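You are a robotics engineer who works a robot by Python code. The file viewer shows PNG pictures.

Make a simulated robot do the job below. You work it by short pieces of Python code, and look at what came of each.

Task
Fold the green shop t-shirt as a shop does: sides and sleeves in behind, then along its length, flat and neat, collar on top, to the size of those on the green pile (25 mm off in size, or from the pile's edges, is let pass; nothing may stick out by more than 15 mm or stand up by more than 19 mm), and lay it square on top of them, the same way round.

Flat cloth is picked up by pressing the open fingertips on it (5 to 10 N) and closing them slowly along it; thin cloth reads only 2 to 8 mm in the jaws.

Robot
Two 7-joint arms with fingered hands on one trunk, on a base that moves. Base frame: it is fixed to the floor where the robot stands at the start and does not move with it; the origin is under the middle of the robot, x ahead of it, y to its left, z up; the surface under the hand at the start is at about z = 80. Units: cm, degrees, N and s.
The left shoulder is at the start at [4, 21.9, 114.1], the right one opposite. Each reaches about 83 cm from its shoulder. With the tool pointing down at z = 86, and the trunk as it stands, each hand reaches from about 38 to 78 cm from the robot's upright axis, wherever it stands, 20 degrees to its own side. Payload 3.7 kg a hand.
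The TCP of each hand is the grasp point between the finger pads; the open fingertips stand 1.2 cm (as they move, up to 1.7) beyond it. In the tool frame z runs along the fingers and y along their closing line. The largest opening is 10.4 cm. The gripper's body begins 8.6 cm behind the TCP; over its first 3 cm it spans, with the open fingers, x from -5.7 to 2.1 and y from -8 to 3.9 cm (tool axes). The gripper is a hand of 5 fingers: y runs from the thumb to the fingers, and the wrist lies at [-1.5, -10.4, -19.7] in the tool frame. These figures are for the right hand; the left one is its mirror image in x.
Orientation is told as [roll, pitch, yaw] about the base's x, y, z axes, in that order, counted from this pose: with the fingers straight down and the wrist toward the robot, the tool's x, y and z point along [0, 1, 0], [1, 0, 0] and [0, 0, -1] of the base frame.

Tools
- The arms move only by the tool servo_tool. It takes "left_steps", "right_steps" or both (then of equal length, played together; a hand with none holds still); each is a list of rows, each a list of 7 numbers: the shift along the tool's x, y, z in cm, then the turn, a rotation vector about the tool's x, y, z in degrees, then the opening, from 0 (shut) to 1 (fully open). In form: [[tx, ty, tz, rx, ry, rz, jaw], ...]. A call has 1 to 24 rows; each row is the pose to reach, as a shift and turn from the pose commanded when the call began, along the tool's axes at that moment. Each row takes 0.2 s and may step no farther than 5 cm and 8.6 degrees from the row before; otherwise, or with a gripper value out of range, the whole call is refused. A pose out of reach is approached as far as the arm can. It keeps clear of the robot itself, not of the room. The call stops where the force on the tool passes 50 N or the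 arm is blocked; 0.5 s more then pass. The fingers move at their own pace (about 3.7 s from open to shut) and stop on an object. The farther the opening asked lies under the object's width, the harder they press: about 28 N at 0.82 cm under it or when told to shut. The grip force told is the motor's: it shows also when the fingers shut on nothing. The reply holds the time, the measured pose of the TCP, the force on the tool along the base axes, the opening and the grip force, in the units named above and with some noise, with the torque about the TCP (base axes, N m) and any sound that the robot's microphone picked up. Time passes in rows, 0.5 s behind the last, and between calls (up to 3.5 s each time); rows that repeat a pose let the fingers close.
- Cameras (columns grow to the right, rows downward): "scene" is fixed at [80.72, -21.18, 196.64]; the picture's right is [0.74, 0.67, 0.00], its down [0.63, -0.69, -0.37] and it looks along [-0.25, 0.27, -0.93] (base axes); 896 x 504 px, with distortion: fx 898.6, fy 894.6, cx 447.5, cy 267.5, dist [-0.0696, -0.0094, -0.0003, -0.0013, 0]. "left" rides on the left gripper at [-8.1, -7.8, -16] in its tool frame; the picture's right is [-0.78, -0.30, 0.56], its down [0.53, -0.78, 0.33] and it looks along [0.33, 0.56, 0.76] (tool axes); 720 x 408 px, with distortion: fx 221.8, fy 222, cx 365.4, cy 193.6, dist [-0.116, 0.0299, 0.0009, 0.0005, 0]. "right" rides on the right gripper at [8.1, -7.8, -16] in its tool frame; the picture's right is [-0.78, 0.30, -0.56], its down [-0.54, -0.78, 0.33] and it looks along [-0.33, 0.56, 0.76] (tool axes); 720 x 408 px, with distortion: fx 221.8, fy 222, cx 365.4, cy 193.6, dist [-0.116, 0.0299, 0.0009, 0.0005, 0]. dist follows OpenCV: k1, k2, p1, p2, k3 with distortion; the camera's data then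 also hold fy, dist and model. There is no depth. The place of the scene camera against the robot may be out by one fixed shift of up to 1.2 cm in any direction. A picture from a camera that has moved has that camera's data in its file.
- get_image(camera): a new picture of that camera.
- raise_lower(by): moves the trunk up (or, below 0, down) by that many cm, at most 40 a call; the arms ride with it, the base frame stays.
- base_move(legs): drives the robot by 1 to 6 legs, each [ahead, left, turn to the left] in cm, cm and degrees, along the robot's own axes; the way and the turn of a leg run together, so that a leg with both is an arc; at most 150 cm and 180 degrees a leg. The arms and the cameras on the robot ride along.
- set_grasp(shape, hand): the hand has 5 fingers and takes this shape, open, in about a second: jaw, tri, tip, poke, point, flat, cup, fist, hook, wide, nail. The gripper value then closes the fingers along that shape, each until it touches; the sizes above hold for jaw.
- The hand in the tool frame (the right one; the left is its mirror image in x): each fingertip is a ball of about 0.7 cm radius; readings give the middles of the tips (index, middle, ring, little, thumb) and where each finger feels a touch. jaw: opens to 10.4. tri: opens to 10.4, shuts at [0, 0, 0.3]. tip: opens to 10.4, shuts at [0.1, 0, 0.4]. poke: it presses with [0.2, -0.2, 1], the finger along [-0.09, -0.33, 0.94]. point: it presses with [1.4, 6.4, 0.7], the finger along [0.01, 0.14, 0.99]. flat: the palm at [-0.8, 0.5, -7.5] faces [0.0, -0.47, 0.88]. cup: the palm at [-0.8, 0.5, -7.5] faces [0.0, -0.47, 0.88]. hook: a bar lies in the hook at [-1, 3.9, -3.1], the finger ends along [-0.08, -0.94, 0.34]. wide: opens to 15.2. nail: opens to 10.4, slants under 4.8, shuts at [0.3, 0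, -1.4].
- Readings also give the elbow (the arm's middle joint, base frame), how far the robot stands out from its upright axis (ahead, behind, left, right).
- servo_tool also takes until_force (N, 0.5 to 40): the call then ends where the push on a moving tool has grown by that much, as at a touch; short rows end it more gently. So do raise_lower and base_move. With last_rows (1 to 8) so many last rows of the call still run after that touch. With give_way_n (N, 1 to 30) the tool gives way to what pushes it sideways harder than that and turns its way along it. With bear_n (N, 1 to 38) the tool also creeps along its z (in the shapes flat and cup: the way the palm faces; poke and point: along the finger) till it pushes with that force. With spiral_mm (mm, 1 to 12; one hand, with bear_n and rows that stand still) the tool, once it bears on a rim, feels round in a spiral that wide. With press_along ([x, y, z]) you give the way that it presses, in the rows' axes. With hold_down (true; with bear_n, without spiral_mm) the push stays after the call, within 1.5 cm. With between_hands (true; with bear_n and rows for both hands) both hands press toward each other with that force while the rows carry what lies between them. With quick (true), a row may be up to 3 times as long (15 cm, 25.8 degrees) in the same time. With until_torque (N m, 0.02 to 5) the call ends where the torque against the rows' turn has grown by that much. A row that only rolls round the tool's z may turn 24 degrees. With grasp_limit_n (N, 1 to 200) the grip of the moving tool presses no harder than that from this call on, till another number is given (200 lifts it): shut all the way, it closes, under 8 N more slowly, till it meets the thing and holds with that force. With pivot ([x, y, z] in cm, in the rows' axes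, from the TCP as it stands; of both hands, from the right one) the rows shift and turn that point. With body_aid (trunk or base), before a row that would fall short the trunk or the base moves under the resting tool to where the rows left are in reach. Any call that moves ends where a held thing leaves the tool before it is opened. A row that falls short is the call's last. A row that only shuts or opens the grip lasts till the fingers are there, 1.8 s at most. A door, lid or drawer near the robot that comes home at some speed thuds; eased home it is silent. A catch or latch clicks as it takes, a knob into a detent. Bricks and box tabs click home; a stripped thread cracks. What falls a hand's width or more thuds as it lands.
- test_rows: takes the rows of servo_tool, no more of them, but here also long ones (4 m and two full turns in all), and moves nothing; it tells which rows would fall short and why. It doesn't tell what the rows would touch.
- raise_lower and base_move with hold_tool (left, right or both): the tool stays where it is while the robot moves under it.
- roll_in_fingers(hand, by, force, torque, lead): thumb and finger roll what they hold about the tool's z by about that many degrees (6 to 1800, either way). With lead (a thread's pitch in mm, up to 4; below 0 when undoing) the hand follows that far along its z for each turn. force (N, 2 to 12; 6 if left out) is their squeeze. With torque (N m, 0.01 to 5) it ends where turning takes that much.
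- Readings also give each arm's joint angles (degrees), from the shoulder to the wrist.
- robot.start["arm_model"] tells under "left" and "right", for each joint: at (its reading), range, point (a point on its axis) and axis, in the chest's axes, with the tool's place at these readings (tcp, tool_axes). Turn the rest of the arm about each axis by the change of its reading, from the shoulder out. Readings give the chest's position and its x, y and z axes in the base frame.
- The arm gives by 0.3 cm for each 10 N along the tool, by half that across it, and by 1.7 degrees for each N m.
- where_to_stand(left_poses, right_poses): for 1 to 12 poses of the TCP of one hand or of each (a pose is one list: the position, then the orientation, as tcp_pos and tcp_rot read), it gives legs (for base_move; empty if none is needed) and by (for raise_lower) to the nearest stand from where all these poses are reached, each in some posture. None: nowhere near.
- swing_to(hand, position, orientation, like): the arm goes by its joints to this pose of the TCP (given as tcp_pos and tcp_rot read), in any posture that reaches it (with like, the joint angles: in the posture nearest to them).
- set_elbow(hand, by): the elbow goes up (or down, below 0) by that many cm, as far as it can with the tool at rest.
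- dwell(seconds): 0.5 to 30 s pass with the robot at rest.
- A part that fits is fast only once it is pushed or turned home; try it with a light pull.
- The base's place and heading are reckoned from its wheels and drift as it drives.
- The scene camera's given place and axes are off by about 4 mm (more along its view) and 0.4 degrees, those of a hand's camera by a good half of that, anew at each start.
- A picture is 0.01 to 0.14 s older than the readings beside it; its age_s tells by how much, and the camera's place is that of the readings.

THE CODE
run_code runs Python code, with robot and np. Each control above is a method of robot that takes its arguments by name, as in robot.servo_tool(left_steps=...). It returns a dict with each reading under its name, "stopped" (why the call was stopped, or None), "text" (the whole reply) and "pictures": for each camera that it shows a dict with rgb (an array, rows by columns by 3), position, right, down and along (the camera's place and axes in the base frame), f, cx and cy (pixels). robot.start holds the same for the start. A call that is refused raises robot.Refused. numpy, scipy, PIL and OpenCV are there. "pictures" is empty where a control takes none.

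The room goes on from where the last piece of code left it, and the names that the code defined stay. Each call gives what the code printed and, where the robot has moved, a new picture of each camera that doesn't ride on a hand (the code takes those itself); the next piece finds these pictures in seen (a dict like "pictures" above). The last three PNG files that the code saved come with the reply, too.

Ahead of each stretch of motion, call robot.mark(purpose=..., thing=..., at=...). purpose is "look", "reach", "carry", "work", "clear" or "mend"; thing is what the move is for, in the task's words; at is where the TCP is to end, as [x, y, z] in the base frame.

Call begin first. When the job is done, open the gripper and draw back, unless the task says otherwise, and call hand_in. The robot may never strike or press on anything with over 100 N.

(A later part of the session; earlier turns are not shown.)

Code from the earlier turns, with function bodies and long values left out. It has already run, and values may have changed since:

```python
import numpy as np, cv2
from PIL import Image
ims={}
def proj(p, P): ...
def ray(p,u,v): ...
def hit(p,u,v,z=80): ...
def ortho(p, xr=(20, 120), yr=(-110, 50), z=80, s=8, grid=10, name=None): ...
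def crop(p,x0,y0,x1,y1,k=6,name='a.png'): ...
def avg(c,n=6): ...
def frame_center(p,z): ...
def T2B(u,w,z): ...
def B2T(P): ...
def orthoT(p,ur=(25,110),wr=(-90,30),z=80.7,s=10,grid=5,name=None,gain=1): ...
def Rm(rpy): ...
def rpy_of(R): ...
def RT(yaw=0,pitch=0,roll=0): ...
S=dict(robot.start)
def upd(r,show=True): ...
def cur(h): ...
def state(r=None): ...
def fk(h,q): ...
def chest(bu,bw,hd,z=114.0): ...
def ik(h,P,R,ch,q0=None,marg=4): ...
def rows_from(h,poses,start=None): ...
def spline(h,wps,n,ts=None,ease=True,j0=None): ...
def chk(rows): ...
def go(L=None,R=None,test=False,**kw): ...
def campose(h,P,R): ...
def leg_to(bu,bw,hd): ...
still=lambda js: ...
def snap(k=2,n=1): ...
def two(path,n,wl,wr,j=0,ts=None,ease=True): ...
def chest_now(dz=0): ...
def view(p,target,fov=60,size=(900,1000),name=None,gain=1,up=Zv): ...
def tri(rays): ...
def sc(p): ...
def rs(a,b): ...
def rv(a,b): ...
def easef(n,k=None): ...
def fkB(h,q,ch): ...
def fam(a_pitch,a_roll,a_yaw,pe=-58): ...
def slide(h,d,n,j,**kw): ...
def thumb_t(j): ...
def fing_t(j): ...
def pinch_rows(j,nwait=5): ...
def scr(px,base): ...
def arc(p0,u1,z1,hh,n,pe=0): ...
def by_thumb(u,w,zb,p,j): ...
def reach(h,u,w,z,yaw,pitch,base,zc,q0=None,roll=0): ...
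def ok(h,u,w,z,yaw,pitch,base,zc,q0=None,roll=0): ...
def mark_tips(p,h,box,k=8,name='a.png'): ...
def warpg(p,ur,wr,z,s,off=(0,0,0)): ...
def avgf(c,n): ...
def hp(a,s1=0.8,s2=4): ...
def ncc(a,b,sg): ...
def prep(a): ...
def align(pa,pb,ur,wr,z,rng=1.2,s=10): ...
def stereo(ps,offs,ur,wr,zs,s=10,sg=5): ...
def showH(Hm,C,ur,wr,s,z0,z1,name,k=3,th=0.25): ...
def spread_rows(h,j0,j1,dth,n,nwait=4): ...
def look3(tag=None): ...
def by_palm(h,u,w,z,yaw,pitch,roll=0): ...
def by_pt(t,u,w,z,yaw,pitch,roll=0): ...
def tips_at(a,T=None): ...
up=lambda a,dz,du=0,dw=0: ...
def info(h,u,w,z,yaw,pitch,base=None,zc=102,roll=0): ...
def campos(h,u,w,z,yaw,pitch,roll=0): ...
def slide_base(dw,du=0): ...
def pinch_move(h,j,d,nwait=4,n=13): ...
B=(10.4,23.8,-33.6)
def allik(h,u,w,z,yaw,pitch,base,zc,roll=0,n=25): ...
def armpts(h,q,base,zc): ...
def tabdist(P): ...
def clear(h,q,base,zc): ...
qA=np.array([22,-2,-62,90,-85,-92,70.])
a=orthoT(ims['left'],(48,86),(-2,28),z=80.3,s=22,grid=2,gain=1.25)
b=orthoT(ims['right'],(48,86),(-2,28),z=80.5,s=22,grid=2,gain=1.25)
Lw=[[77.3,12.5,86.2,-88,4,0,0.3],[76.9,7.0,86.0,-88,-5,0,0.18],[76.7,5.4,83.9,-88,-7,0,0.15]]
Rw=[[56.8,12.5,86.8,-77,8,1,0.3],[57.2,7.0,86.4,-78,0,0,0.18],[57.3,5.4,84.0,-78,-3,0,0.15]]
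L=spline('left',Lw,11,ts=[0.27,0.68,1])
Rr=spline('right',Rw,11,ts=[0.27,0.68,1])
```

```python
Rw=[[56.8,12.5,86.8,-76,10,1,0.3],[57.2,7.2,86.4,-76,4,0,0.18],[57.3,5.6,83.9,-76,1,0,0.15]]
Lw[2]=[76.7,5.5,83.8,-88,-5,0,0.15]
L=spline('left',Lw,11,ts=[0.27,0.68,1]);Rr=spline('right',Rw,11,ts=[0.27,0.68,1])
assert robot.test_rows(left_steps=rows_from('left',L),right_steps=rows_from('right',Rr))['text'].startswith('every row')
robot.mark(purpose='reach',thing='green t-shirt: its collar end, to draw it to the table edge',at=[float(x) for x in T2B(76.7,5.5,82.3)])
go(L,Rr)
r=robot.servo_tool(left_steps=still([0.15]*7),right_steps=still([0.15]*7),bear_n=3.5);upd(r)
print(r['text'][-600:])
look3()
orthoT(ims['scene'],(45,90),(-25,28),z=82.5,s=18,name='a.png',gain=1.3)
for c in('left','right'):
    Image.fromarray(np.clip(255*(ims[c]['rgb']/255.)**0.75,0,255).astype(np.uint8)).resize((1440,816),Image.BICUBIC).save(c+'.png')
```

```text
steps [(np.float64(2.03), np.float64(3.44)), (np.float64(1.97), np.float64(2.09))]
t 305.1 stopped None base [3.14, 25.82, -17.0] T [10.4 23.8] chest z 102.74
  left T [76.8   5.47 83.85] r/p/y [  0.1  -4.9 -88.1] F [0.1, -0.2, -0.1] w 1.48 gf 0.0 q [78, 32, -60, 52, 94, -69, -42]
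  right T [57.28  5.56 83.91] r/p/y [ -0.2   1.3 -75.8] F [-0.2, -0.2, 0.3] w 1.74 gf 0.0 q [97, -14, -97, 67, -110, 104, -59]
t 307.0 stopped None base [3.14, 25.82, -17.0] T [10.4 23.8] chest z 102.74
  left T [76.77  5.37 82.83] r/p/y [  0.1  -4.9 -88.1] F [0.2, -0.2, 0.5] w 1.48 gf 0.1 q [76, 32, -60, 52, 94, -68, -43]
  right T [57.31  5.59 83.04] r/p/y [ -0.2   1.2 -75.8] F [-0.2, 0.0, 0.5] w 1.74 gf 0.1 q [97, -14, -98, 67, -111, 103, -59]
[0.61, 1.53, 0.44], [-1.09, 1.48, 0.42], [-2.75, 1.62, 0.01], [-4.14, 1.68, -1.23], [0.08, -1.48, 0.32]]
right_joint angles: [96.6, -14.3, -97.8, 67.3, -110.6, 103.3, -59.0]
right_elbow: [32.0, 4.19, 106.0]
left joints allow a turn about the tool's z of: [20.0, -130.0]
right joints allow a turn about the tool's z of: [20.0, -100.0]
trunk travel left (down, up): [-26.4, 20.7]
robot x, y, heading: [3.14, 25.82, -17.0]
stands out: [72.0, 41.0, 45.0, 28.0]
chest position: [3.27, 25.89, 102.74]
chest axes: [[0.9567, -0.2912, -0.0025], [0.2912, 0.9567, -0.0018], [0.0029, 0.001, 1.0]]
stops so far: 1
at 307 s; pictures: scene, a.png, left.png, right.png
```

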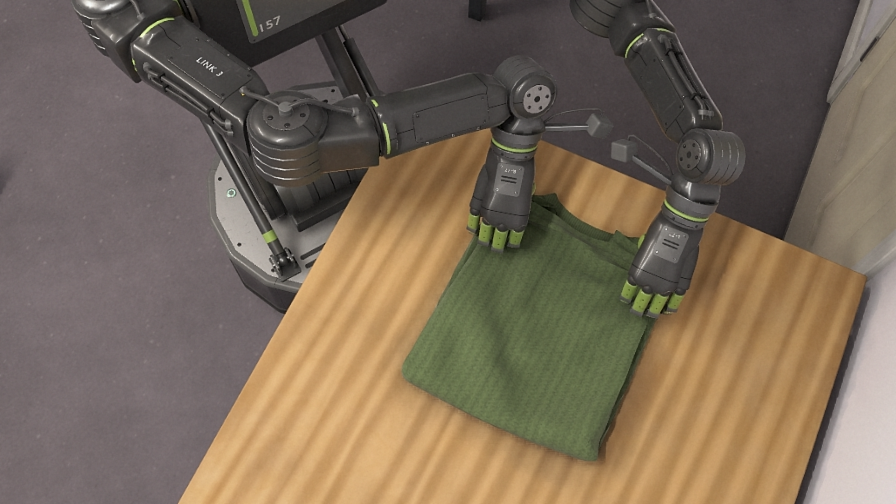

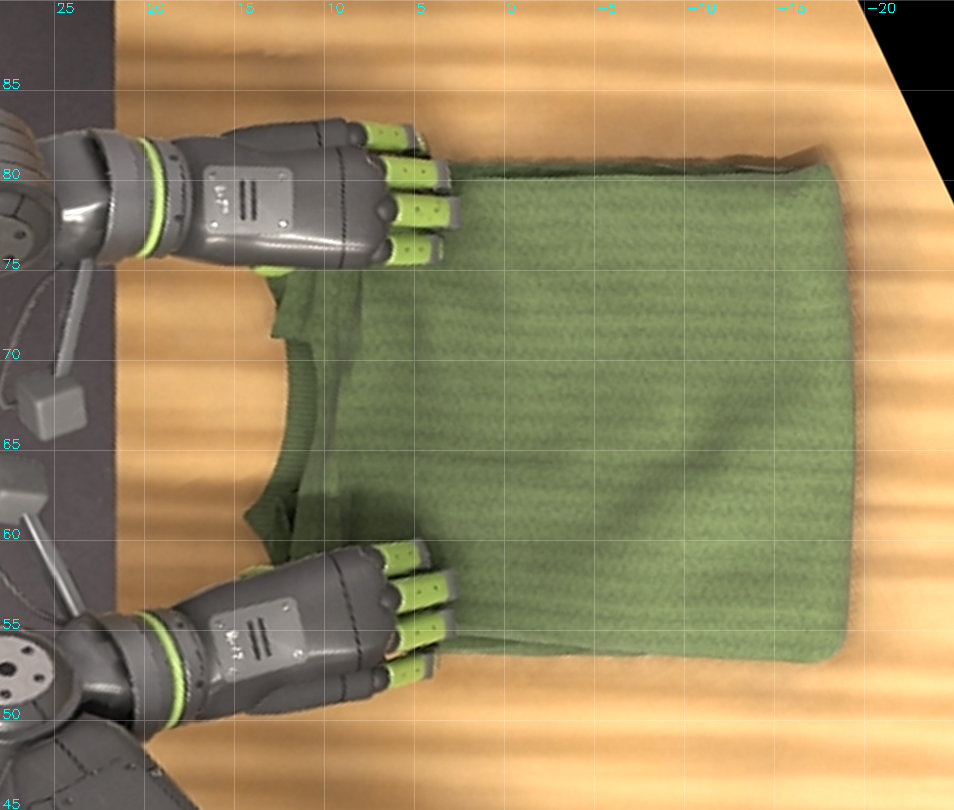

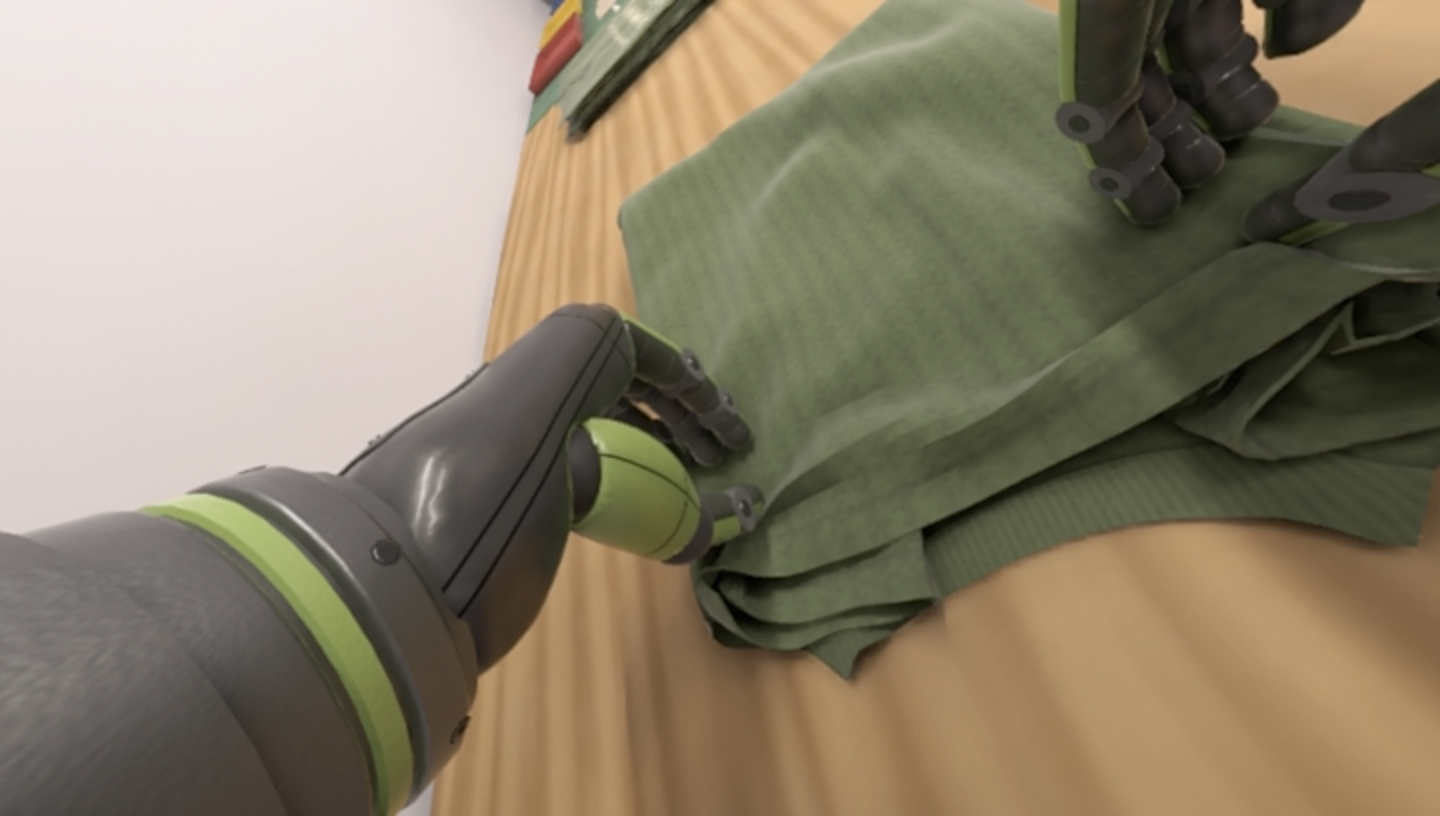

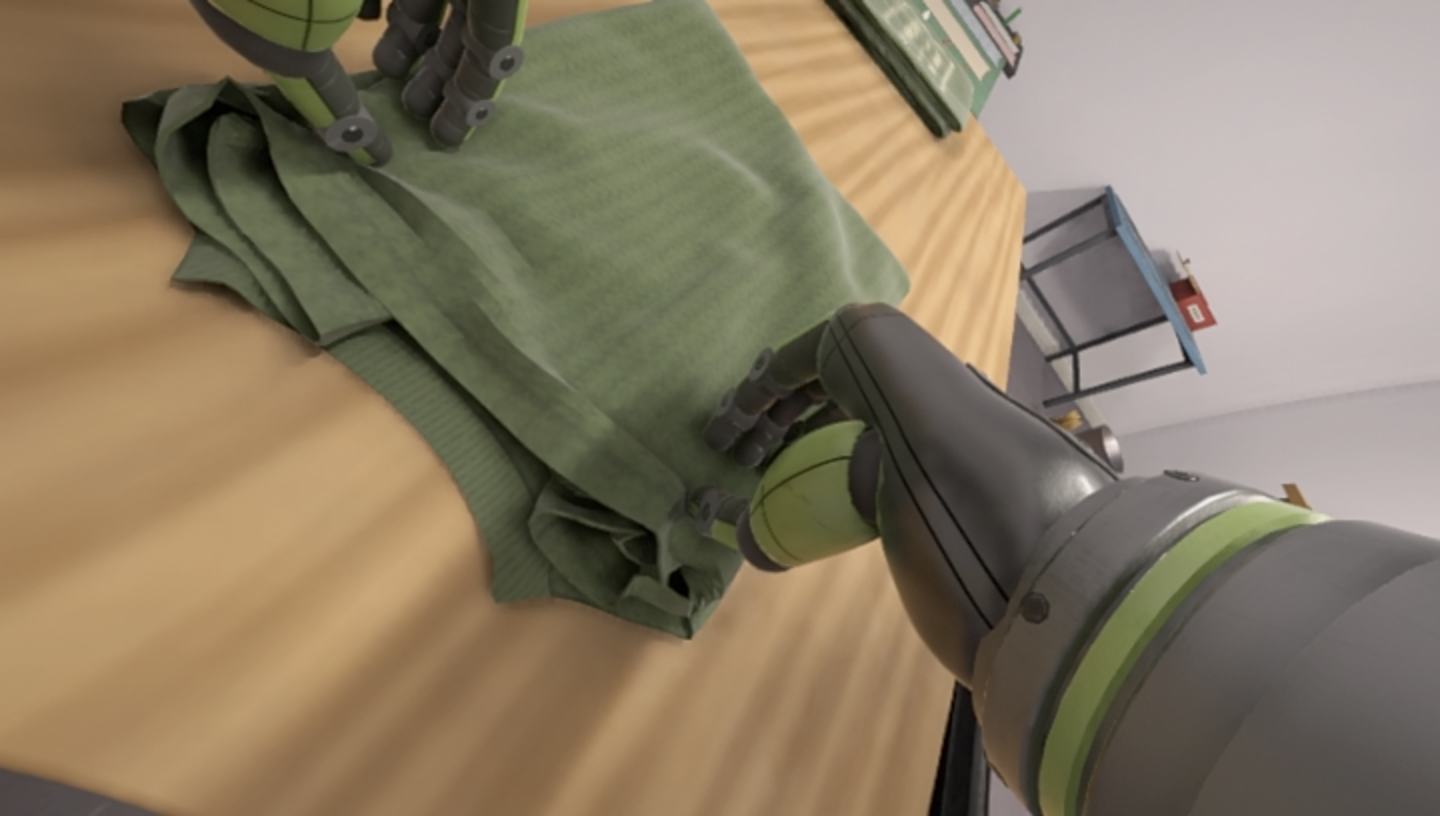

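```python
robot.mark(purpose='work',thing='green t-shirt: draw its collar end over the table edge',at=[float(x) for x in T2B(76.8,21.1,82.2)])
r=robot.servo_tool(left_steps=still([0.15]*8),right_steps=still([0.15]*8),bear_n=4);upd(r)
print(S.get('left_mean force'),S.get('right_mean force'),r.get('left_touch'),r.get('right_touch'))
```

```text
t 309.2 stopped None base [3.14, 25.82, -17.0] T [10.4 23.8] chest z 102.73
  left T [76.81  5.33 82.44] r/p/y [  0.2  -4.9 -88.1] F [-0.3, 0.2, 3.4] w 1.61 gf 0.0 q [76, 32, -59, 52, 94, -68, -43]
  right T [57.27  5.57 82.45] r/p/y [ -0.2   1.2 -75.8] F [-0.3, -0.7, 3.9] w 1.38 gf 0.0 q [96, -14, -98, 67, -111, 103, -59]
[0.09, 0.04, 2.35] [-0.18, -0.44, 1.91] None None
at 309 s; pictures: scene
```

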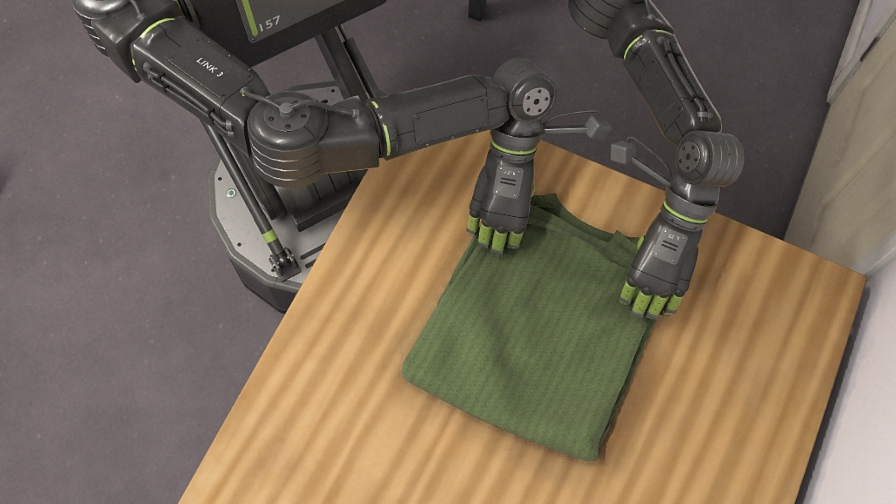

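```python
r=robot.base_move(legs=[slide_base(5)]);upd(r)
look3()
orthoT(ims['scene'],(45,90),(-25,28),z=82.5,s=18,name='a.png',gain=1.3)
for c in('left','right'):
    Image.fromarray(np.clip(255*(ims[c]['rgb']/255.)**0.75,0,255).astype(np.uint8)).resize((1440,816),Image.BICUBIC).save(c+'.png')
```

```text
t 312.0 stopped None base [2.06, 30.74, -17.2] T [10.8 28.9] chest z 102.71
  left T [76.76 10.12 82.26] r/p/y [  0.1  -4.9 -88.1] F [0.0, -0.7, 1.2] w 1.59 gf 4.7 q [76, 32, -59, 52, 94, -68, -43]
  right T [57.26 10.42 82.4 ] r/p/y [ -0.3   1.2 -75.9] F [-0.1, -0.9, 3.1] w 0.86 gf 0.7 q [96, -14, -98, 67, -111, 103, -59]
at 312 s; pictures: scene, a.png, left.png, right.png
```

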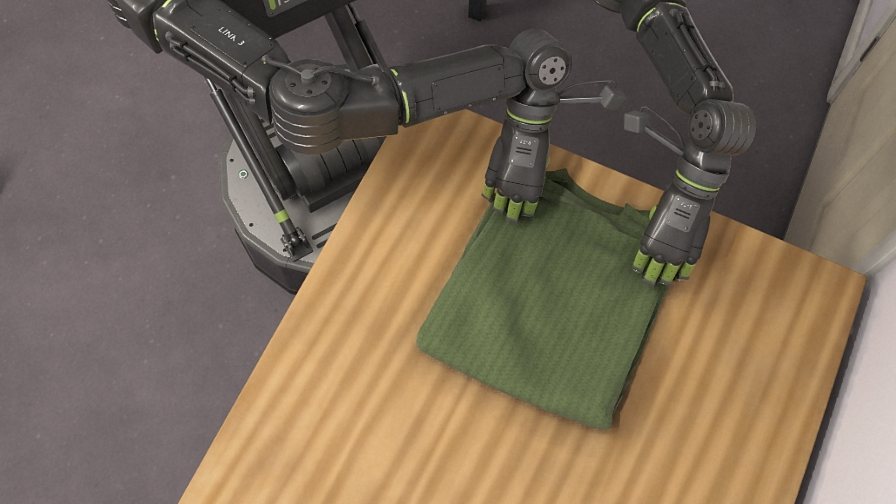

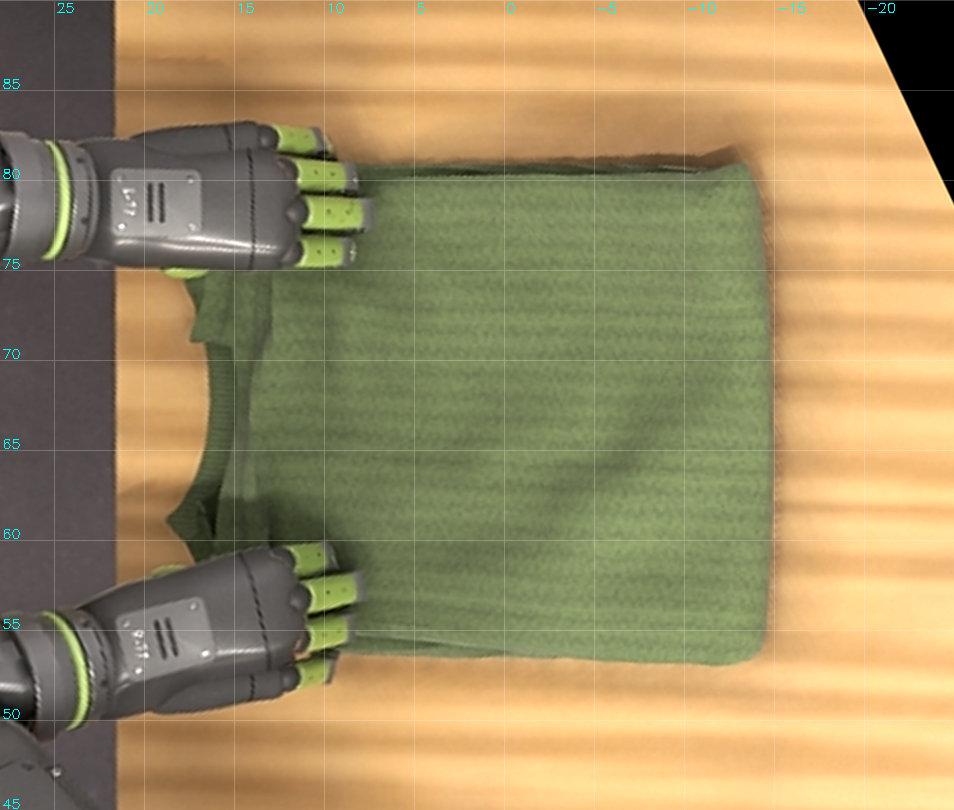

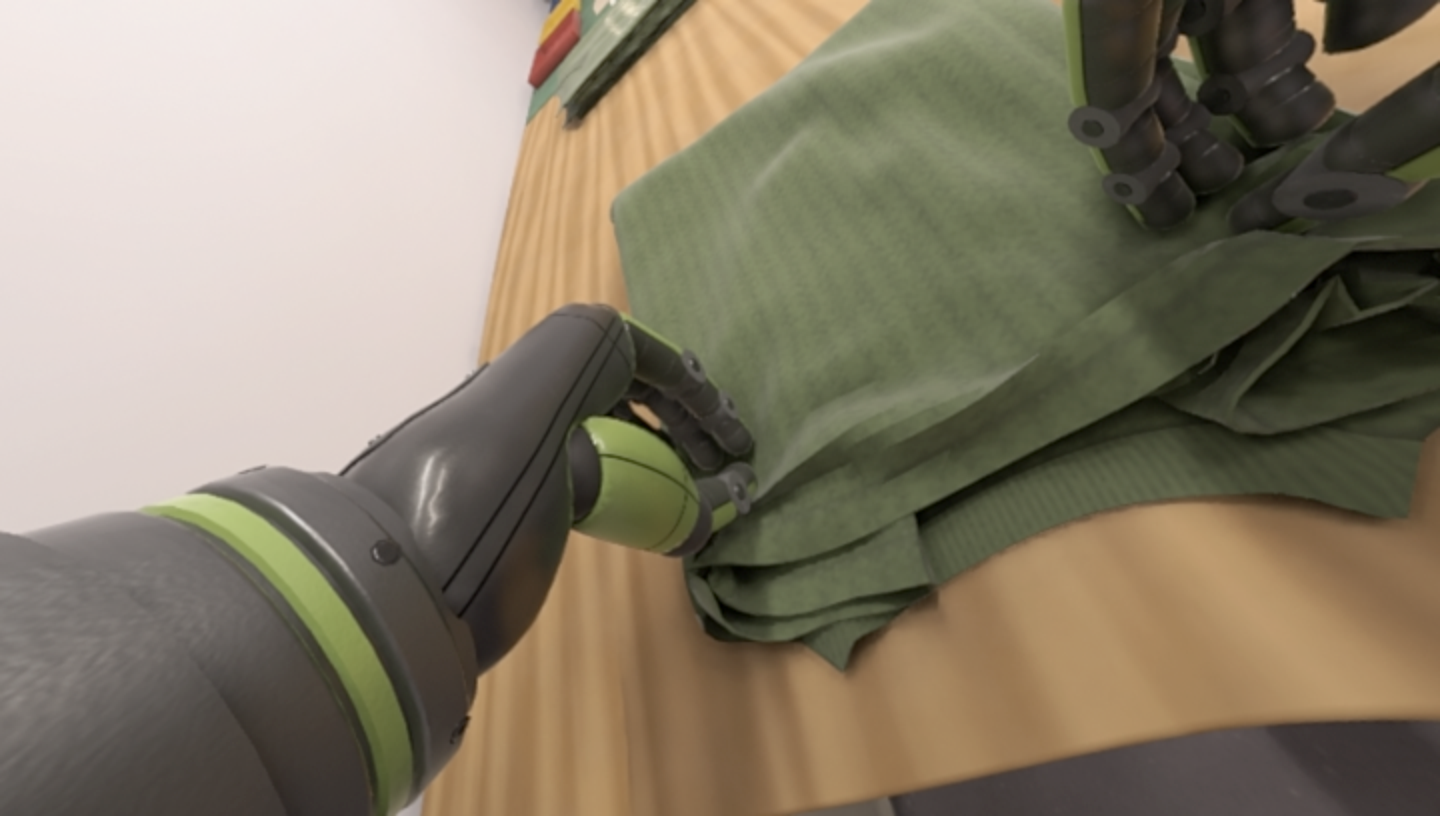

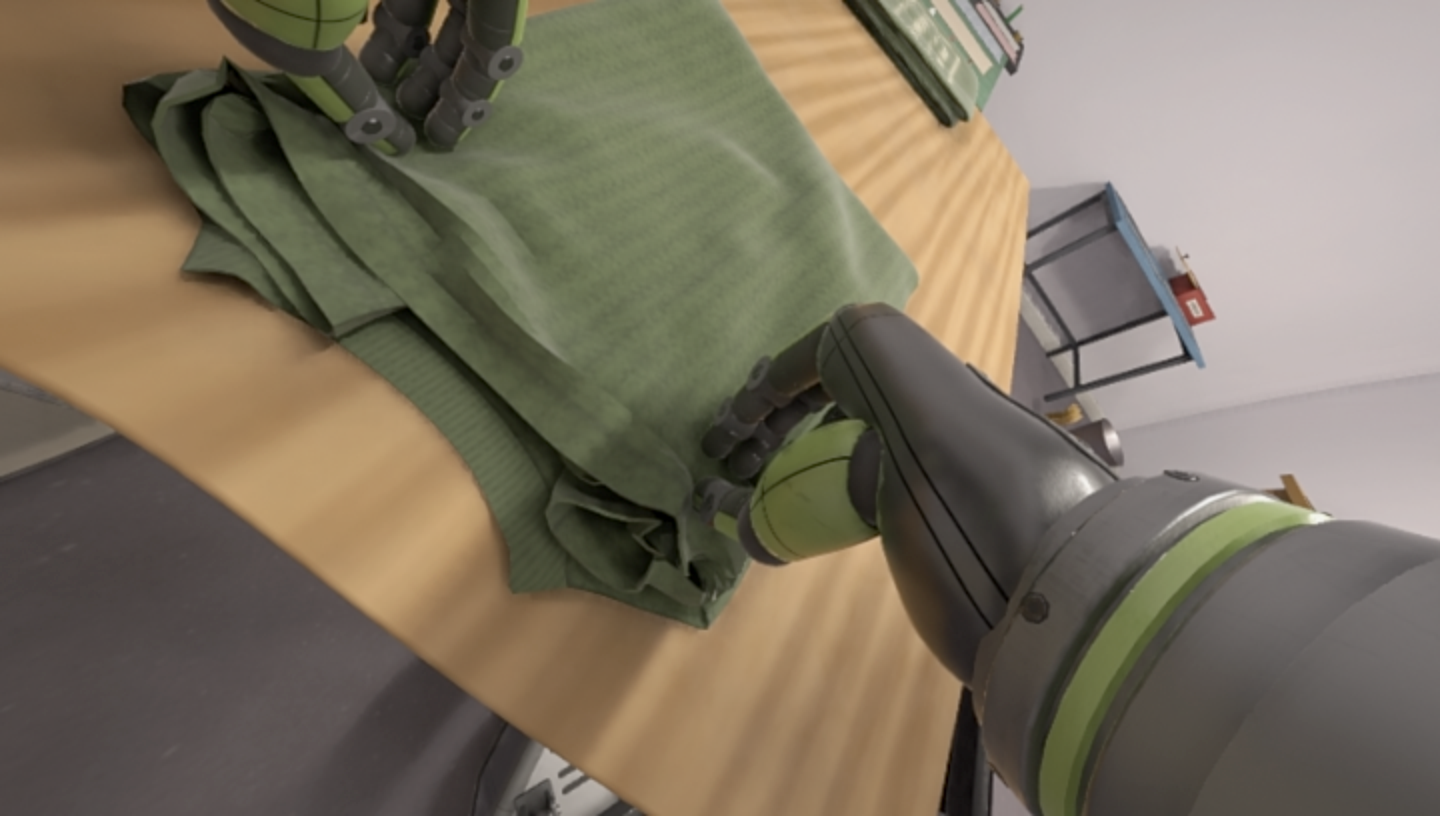

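```python
r=robot.base_move(legs=[slide_base(11.3)]);upd(r)
look3()
orthoT(ims['scene'],(45,90),(-15,38),z=81.5,s=18,name='a.png',gain=1.3)
for c in('left','right'):
    Image.fromarray(np.clip(255*(ims[c]['rgb']/255.)**0.75,0,255).astype(np.uint8)).resize((1440,816),Image.BICUBIC).save(c+'.png')
```

```text
t 313.9 stopped None base [-1.49, 41.29, -16.8] T [10.4 40. ] chest z 102.73
  left T [76.74 21.5  82.34] r/p/y [  0.1  -5.  -88. ] F [-0.2, -0.9, 2.2] w 1.17 gf 0.7 q [76, 32, -59, 52, 94, -68, -43]
  right T [57.33 21.74 82.45] r/p/y [ -0.3   1.2 -75.7] F [0.0, -0.7, 2.0] w 0.86 gf 0.5 q [96, -14, -98, 67, -111, 103, -59]
at 315 s; pictures: scene, a.png, left.png, right.png
```

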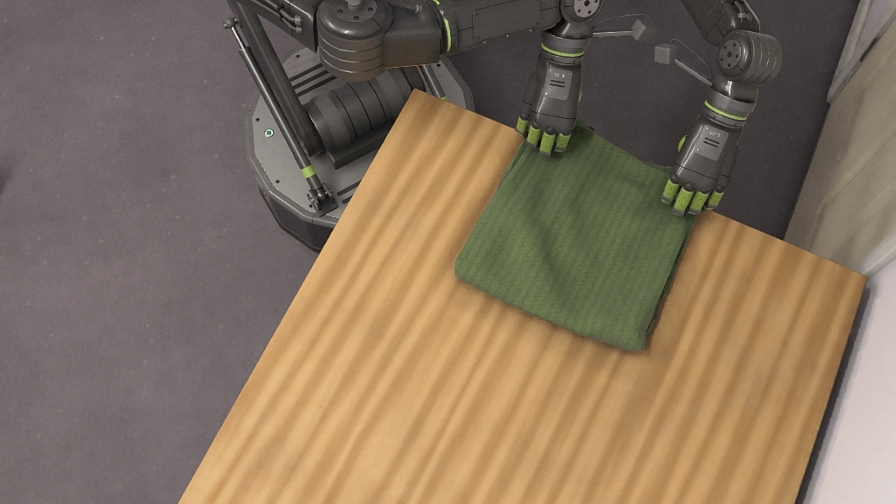

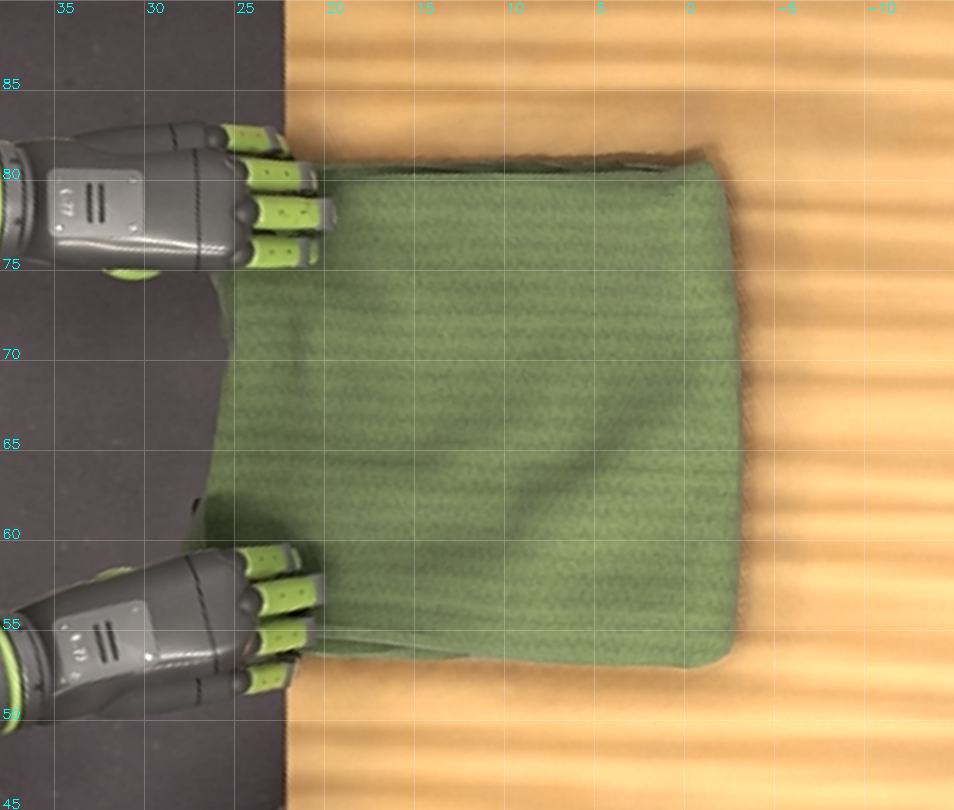

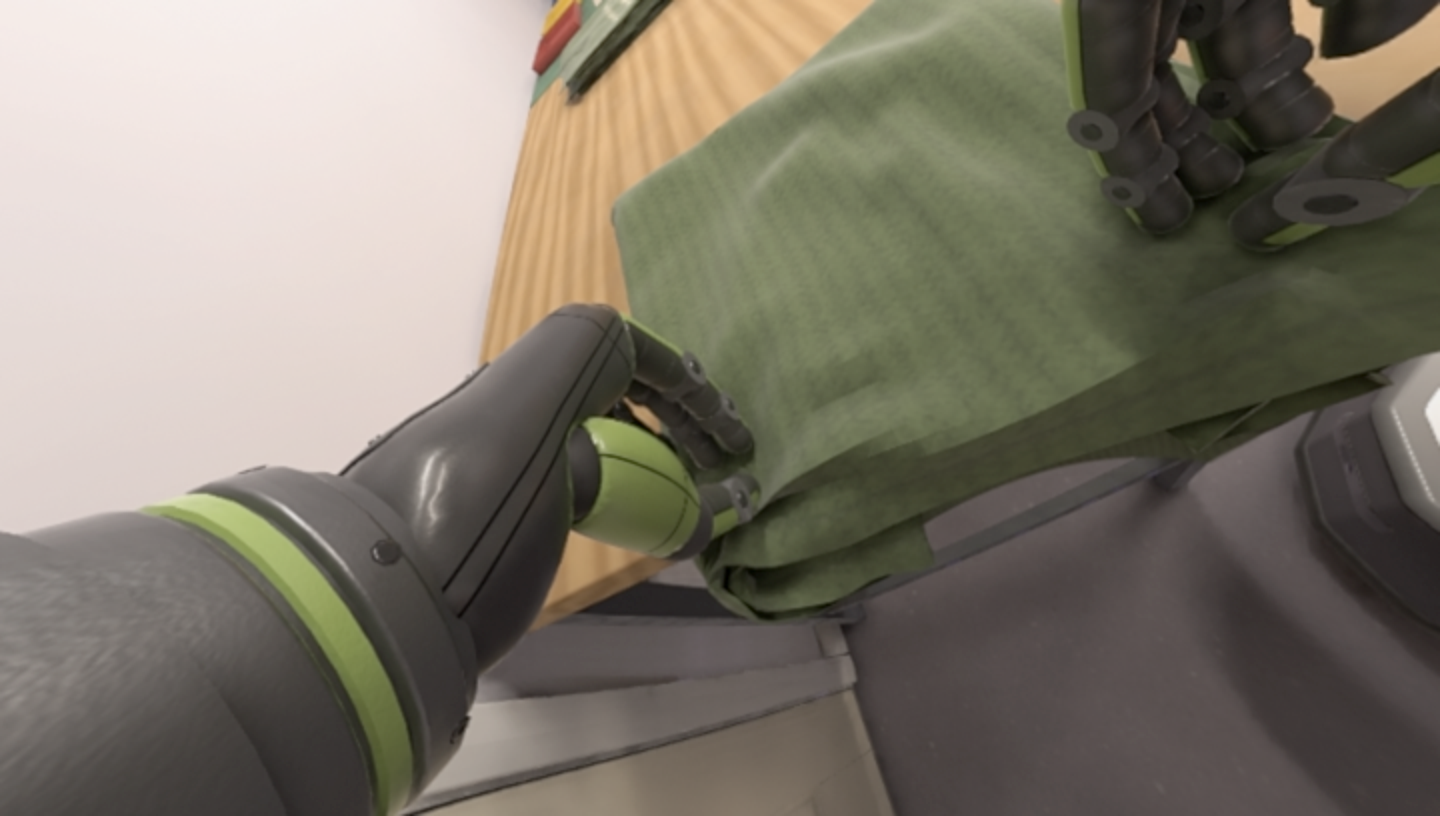

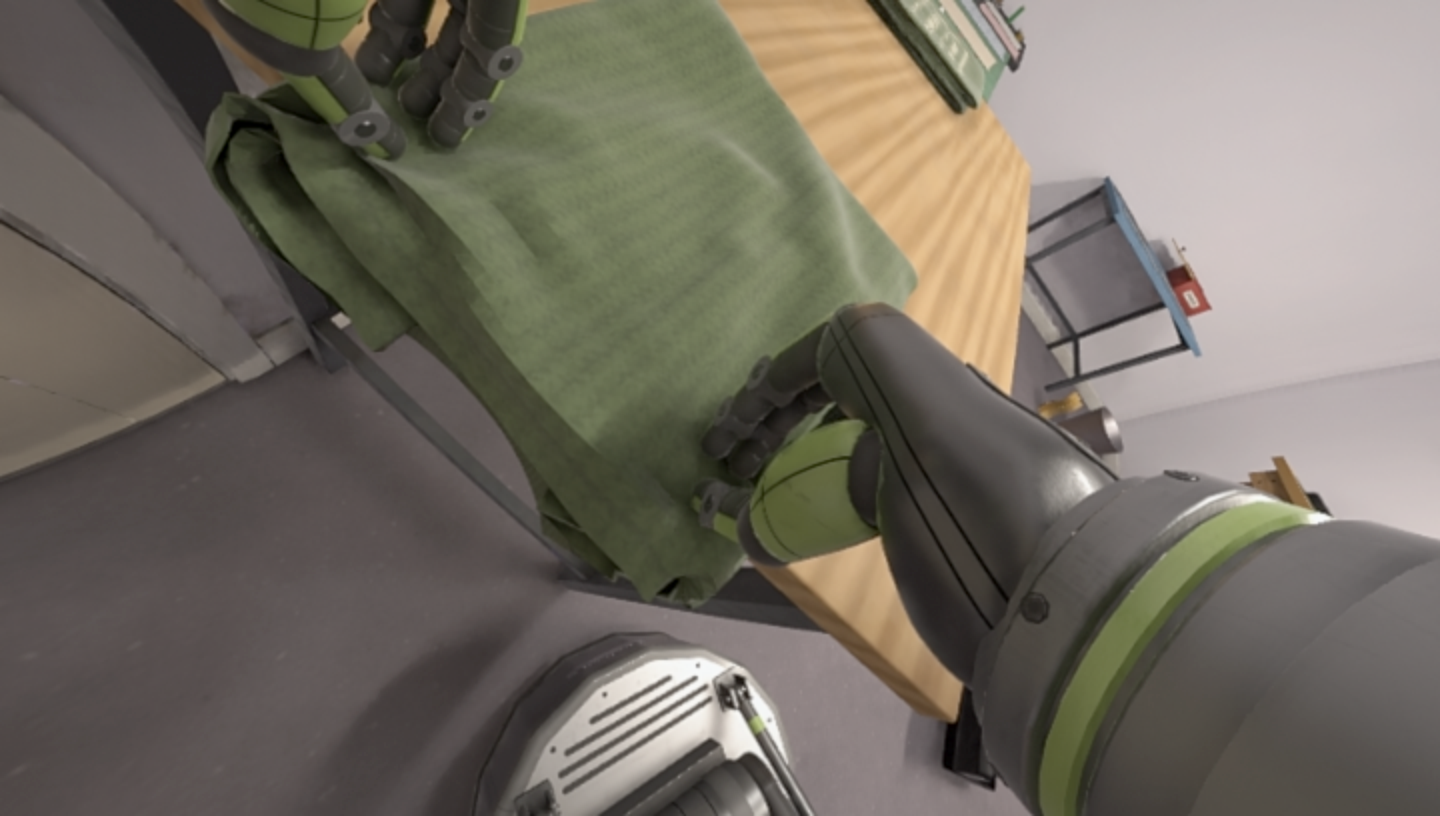

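```python
B2=(20,55,-40)
q0,e,el,d=reach('right',57.3,21.7,88,-76,0,(10.4,40,-33.4),102.7,q0=S['right_joint angles'])
print(q0.round(),e)
for tgt in [(56,31,84,-76,-62),(54,33,86,-72,-60)]:
    q1,e,el,d=reach('right',*tgt,B2,102.7,q0=qA);print(tgt,q1.round(),round(e,2),el.round())
    for t in np.linspace(0,1,9):
        q=q0+(q1-q0)*t;pts,R_=armpts('right',q,B2,102.7)
        cam=B2T(T2B(*pts[-1])+R_@np.array([8.1,-7.8,-16]))
        print('  ',round(t,2),'tcp',pts[-1].round(),'wrist',pts[5].round(),'elbow',pts[3].round(),'cam',cam.round(),'cl',round(clear('right',q,B2,102.7),1))
print('left',info('left',79,31,84,-90,-62,B2,102.7),campos('left',79,31,84,-90,-62))
```

```text
[ 101.  -14.  -95.   67. -108.  107.  -61.] 7.232890604376992e-05
(56, 31, 84, -76, -62) [  20.  -19.  -67.   87.  -93. -104.   66.] 0.0 [25. 38. 75.]
   0.0 tcp [64. 31. 88.] wrist [ 62.  42. 108.] elbow [ 38.  24. 109.] cam [ 72.  40. 104.] cl 27.4
   0.12 tcp [69. 44. 82.] wrist [ 61.  43. 103.] elbow [ 39.  24. 103.] cam [ 72.  43. 102.] cl 23.0
   0.25 tcp [72. 56. 84.] wrist [60. 45. 99.] elbow [39. 24. 98.] cam [71. 44. 99.] cl 17.9
   0.38 tcp [73. 63. 90.] wrist [59. 46. 95.] elbow [38. 25. 93.] cam [69. 44. 94.] cl 13.1
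   0.5 tcp [73. 62. 98.] wrist [57. 48. 92.] elbow [36. 27. 88.] cam [67. 46. 89.] cl 9.1
   0.62 tcp [ 73.  55. 102.] wrist [55. 49. 90.] elbow [34. 29. 84.] cam [65. 49. 85.] cl 7.4
   0.75 tcp [ 70.  45. 101.] wrist [53. 50. 88.] elbow [32. 32. 81.] cam [63. 52. 84.] cl 9.4
   0.88 tcp [65. 36. 94.] wrist [51. 51. 86.] elbow [29. 35. 78.] cam [62. 53. 85.] cl 13.3
   1.0 tcp [56. 31. 84.] wrist [49. 52. 84.] elbow [25. 38. 75.] cam [60. 50. 85.] cl 17.7
(54, 33, 86, -72, -60) [  17.  -18.  -70.   96.  -93. -103.   59.] 0.0 [24. 38. 75.]
   0.0 tcp [64. 31. 88.] wrist [ 62.  42. 108.] elbow [ 38.  24. 109.] cam [ 72.  40. 104.] cl 27.4
   0.12 tcp [69. 44. 82.] wrist [ 61.  43. 102.] elbow [ 39.  24. 103.] cam [ 71.  44. 101.] cl 22.8
   0.25 tcp [70. 57. 83.] wrist [59. 45. 98.] elbow [39. 24. 98.] cam [70. 45. 98.] cl 17.5
   0.38 tcp [70. 65. 90.] wrist [57. 47. 95.] elbow [38. 25. 93.] cam [68. 46. 94.] cl 12.5
   0.5 tcp [70. 65. 98.] wrist [55. 49. 92.] elbow [36. 27. 88.] cam [65. 48. 90.] cl 8.5
   0.62 tcp [ 69.  58. 103.] wrist [52. 51. 90.] elbow [34. 29. 83.] cam [62. 51. 86.] cl 7.2
   0.75 tcp [ 67.  48. 103.] wrist [50. 52. 89.] elbow [31. 32. 80.] cam [60. 54. 86.] cl 10.0
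   0.88 tcp [62. 38. 96.] wrist [48. 53. 88.] elbow [28. 35. 77.] cam [58. 55. 87.] cl 14.2
   1.0 tcp [54. 33. 86.] wrist [46. 54. 87.] elbow [24. 38. 75.] cam [56. 52. 87.] cl 19.0
left [26, 28, -6, 79, 118, -49, -79] e0.00 el[58, 71, 78] d49.5 [70.9        48.78903968 84.62455378]
at 315 s; pictures: none, as the robot has not moved
```

```python
B1=(10.4,40,-33.4);B2=(20,55,-40)
def seg_dist(A,Bp):
    a=np.concatenate([np.linspace(p,q,8) for p,q in zip(A[:-1],A[1:])]);b=np.concatenate([np.linspace(p,q,8) for p,q in zip(Bp[:-1],Bp[1:])])
    return np.linalg.norm(a[:,None]-b[None],axis=2).min()
def chain(h,q,base,zc):
    pts,R_=armpts(h,q,base,zc);cam=B2T(T2B(*pts[-1])+R_@np.array([8.1 if h=='right' else -8.1,-7.8,-16]))
    return [pts[3],pts[5],pts[6],cam,pts[6],pts[-1]]
qL0,e,el,d=reach('left',76.7,23,89,-88,-25,B1,102.7,q0=S['left_joint angles']);print('L',qL0.round(),e,el)
CL=chain('left',qL0,B2,102.7);print(np.round(CL))
for st in [(55,18,90,-65,-5),(52,14,92,-50,-15)]:
  q0,e,el,d=reach('right',*st,B1,102.7,q0=S['right_joint angles']);print('start',st,q0.round(),round(e,2),np.round(chain('right',q0,B2,102.7)[-1]))
  for tgt in [(58,30,90,-20,-62),(58,30,92,-40,-62),(60,28,94,-30,-70),(56,31,88,-60,-62)]:
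    q1,e,el,d=reach('right',*tgt,B2,102.7,q0=qA)
    path=[chain('right',q0+(q1-q0)*t,B2,102.7) for t in np.linspace(0,1,13)]
    tc=np.array([c[-1] for c in path]);ln=np.linspace(tc[0],tc[-1],30)
    dev=np.linalg.norm(tc[:,None]-ln[None],axis=2).min(1).max()
    print('   ',tgt,q1.round(),round(e,2),'dev %.1f zmin %.1f'%(dev,tc[:,2].min()),'armgap %.1f'%min(seg_dist(c,CL) for c in path),'table %.1f'%min(clear('right',q0+(q1-q0)*t,B2,102.7) for t in np.linspace(0,1,13)))
```

```text
L [ 68.  42. -47.  65. 105. -61. -47.] 0.0005459231981270817 [56.62141086 59.94038263 94.88857554]
[[ 68.  69.  95.]
 [ 87.  48. 102.]
 [ 86.  43. 100.]
 [ 77.  45. 100.]
 [ 86.  43. 100.]
 [ 84.  30.  89.]]
start (55, 18, 90, -65, -5) [ 105.   -4.  -96.   85. -112.  105.  -65.] 0.0 [62. 28. 90.]
    (58, 30, 90, -20, -62) [ 33.  18. -67. 129. -43. -65.  63.] 0.0 dev 27.6 zmin 83.6 armgap 12.7 table 6.2
    (58, 30, 92, -40, -62) [ 28.   0. -66. 121. -61. -81.  52.] 0.0 dev 33.1 zmin 83.6 armgap 10.4 table 4.9
    (60, 28, 94, -30, -70) [ 34.  11. -65. 122. -55. -68.  63.] 0.0 dev 30.3 zmin 84.1 armgap 12.4 table 5.0
    (56, 31, 88, -60, -62) [ 20. -10. -69. 106. -84. -92.  57.] 0.0 dev 35.0 zmin 83.1 armgap 7.3 table 4.8
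start (52, 14, 92, -50, -15) [ 110.    9.  -99.  106. -121.   99.  -69.] 0.0 [58. 24. 92.]
    (58, 30, 90, -20, -62) [ 33.  18. -67. 129. -43. -65.  63.] 0.0 dev 27.6 zmin 84.8 armgap 18.1 table 7.2
    (58, 30, 92, -40, -62) [ 28.   0. -66. 121. -61. -81.  52.] 0.0 dev 32.7 zmin 85.0 armgap 15.9 table 5.3
    (60, 28, 94, -30, -70) [ 34.  11. -65. 122. -55. -68.  63.] 0.0 dev 30.1 zmin 85.4 armgap 17.1 table 5.6
    (56, 31, 88, -60, -62) [ 20. -10. -69. 106. -84. -92.  57.] 0.0 dev 34.0 zmin 84.7 armgap 12.3 table 4.6
at 315 s; pictures: none, as the robot has not moved
```

```python
robot.mark(purpose='reach',thing='green t-shirt: its overhanging collar end',at=[float(x) for x in T2B(77.5,23.6,81.3)])
r=robot.raise_lower(by=8);upd(r)
p=robot.get_image(camera='right');p=p if 'rgb' in p else p['pictures']['right']
Image.fromarray(p['rgb']).save('b.png')
if max(abs(np.array(S['left_force'])).max(),abs(np.array(S['right_force'])).max())<0.9:
    leg=leg_to(21,56,-41);print(leg)
    r=robot.base_move(legs=[leg]);upd(r)
look3()
for c in('left','right'):
    Image.fromarray(np.clip(255*(ims[c]['rgb']/255.)**0.75,0,255).astype(np.uint8)).resize((1440,816),Image.BICUBIC).save(c+'.png')
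```

```text
t 316.4 stopped None base [-1.49, 41.3, -16.8] T [10.4 40. ] chest z 110.69
  left T [76.76 21.42 90.24] r/p/y [  0.1  -4.8 -87.9] F [0.1, -0.2, 0.2] w 1.48 gf 0.1 q [76, 32, -59, 53, 93, -68, -43]
  right T [57.33 21.71 90.38] r/p/y [ -0.3   1.3 -75.7] F [-0.5, -0.1, 0.4] w 1.53 gf 0.0 q [96, -14, -98, 68, -111, 103, -58]
[-1.2055169517220858, 19.181301012441967, -7.599999999999998]
t 318.8 stopped None base [3.94, 59.02, -24.4] T [20.6 55.4] chest z 110.69
  left T [84.42 28.66 90.26] r/p/y [  0.1  -4.9 -95.7] F [0.0, -0.3, -0.1] w 1.48 gf 0.2 q [76, 32, -59, 53, 93, -68, -43]
  right T [65.22 31.44 90.38] r/p/y [ -0.3   1.2 -83.5] F [-0.2, 0.0, 0.2] w 1.53 gf 0.0 q [96, -14, -98, 67, -111, 103, -59]
at 319 s; pictures: scene, b.png, left.png, right.png
```

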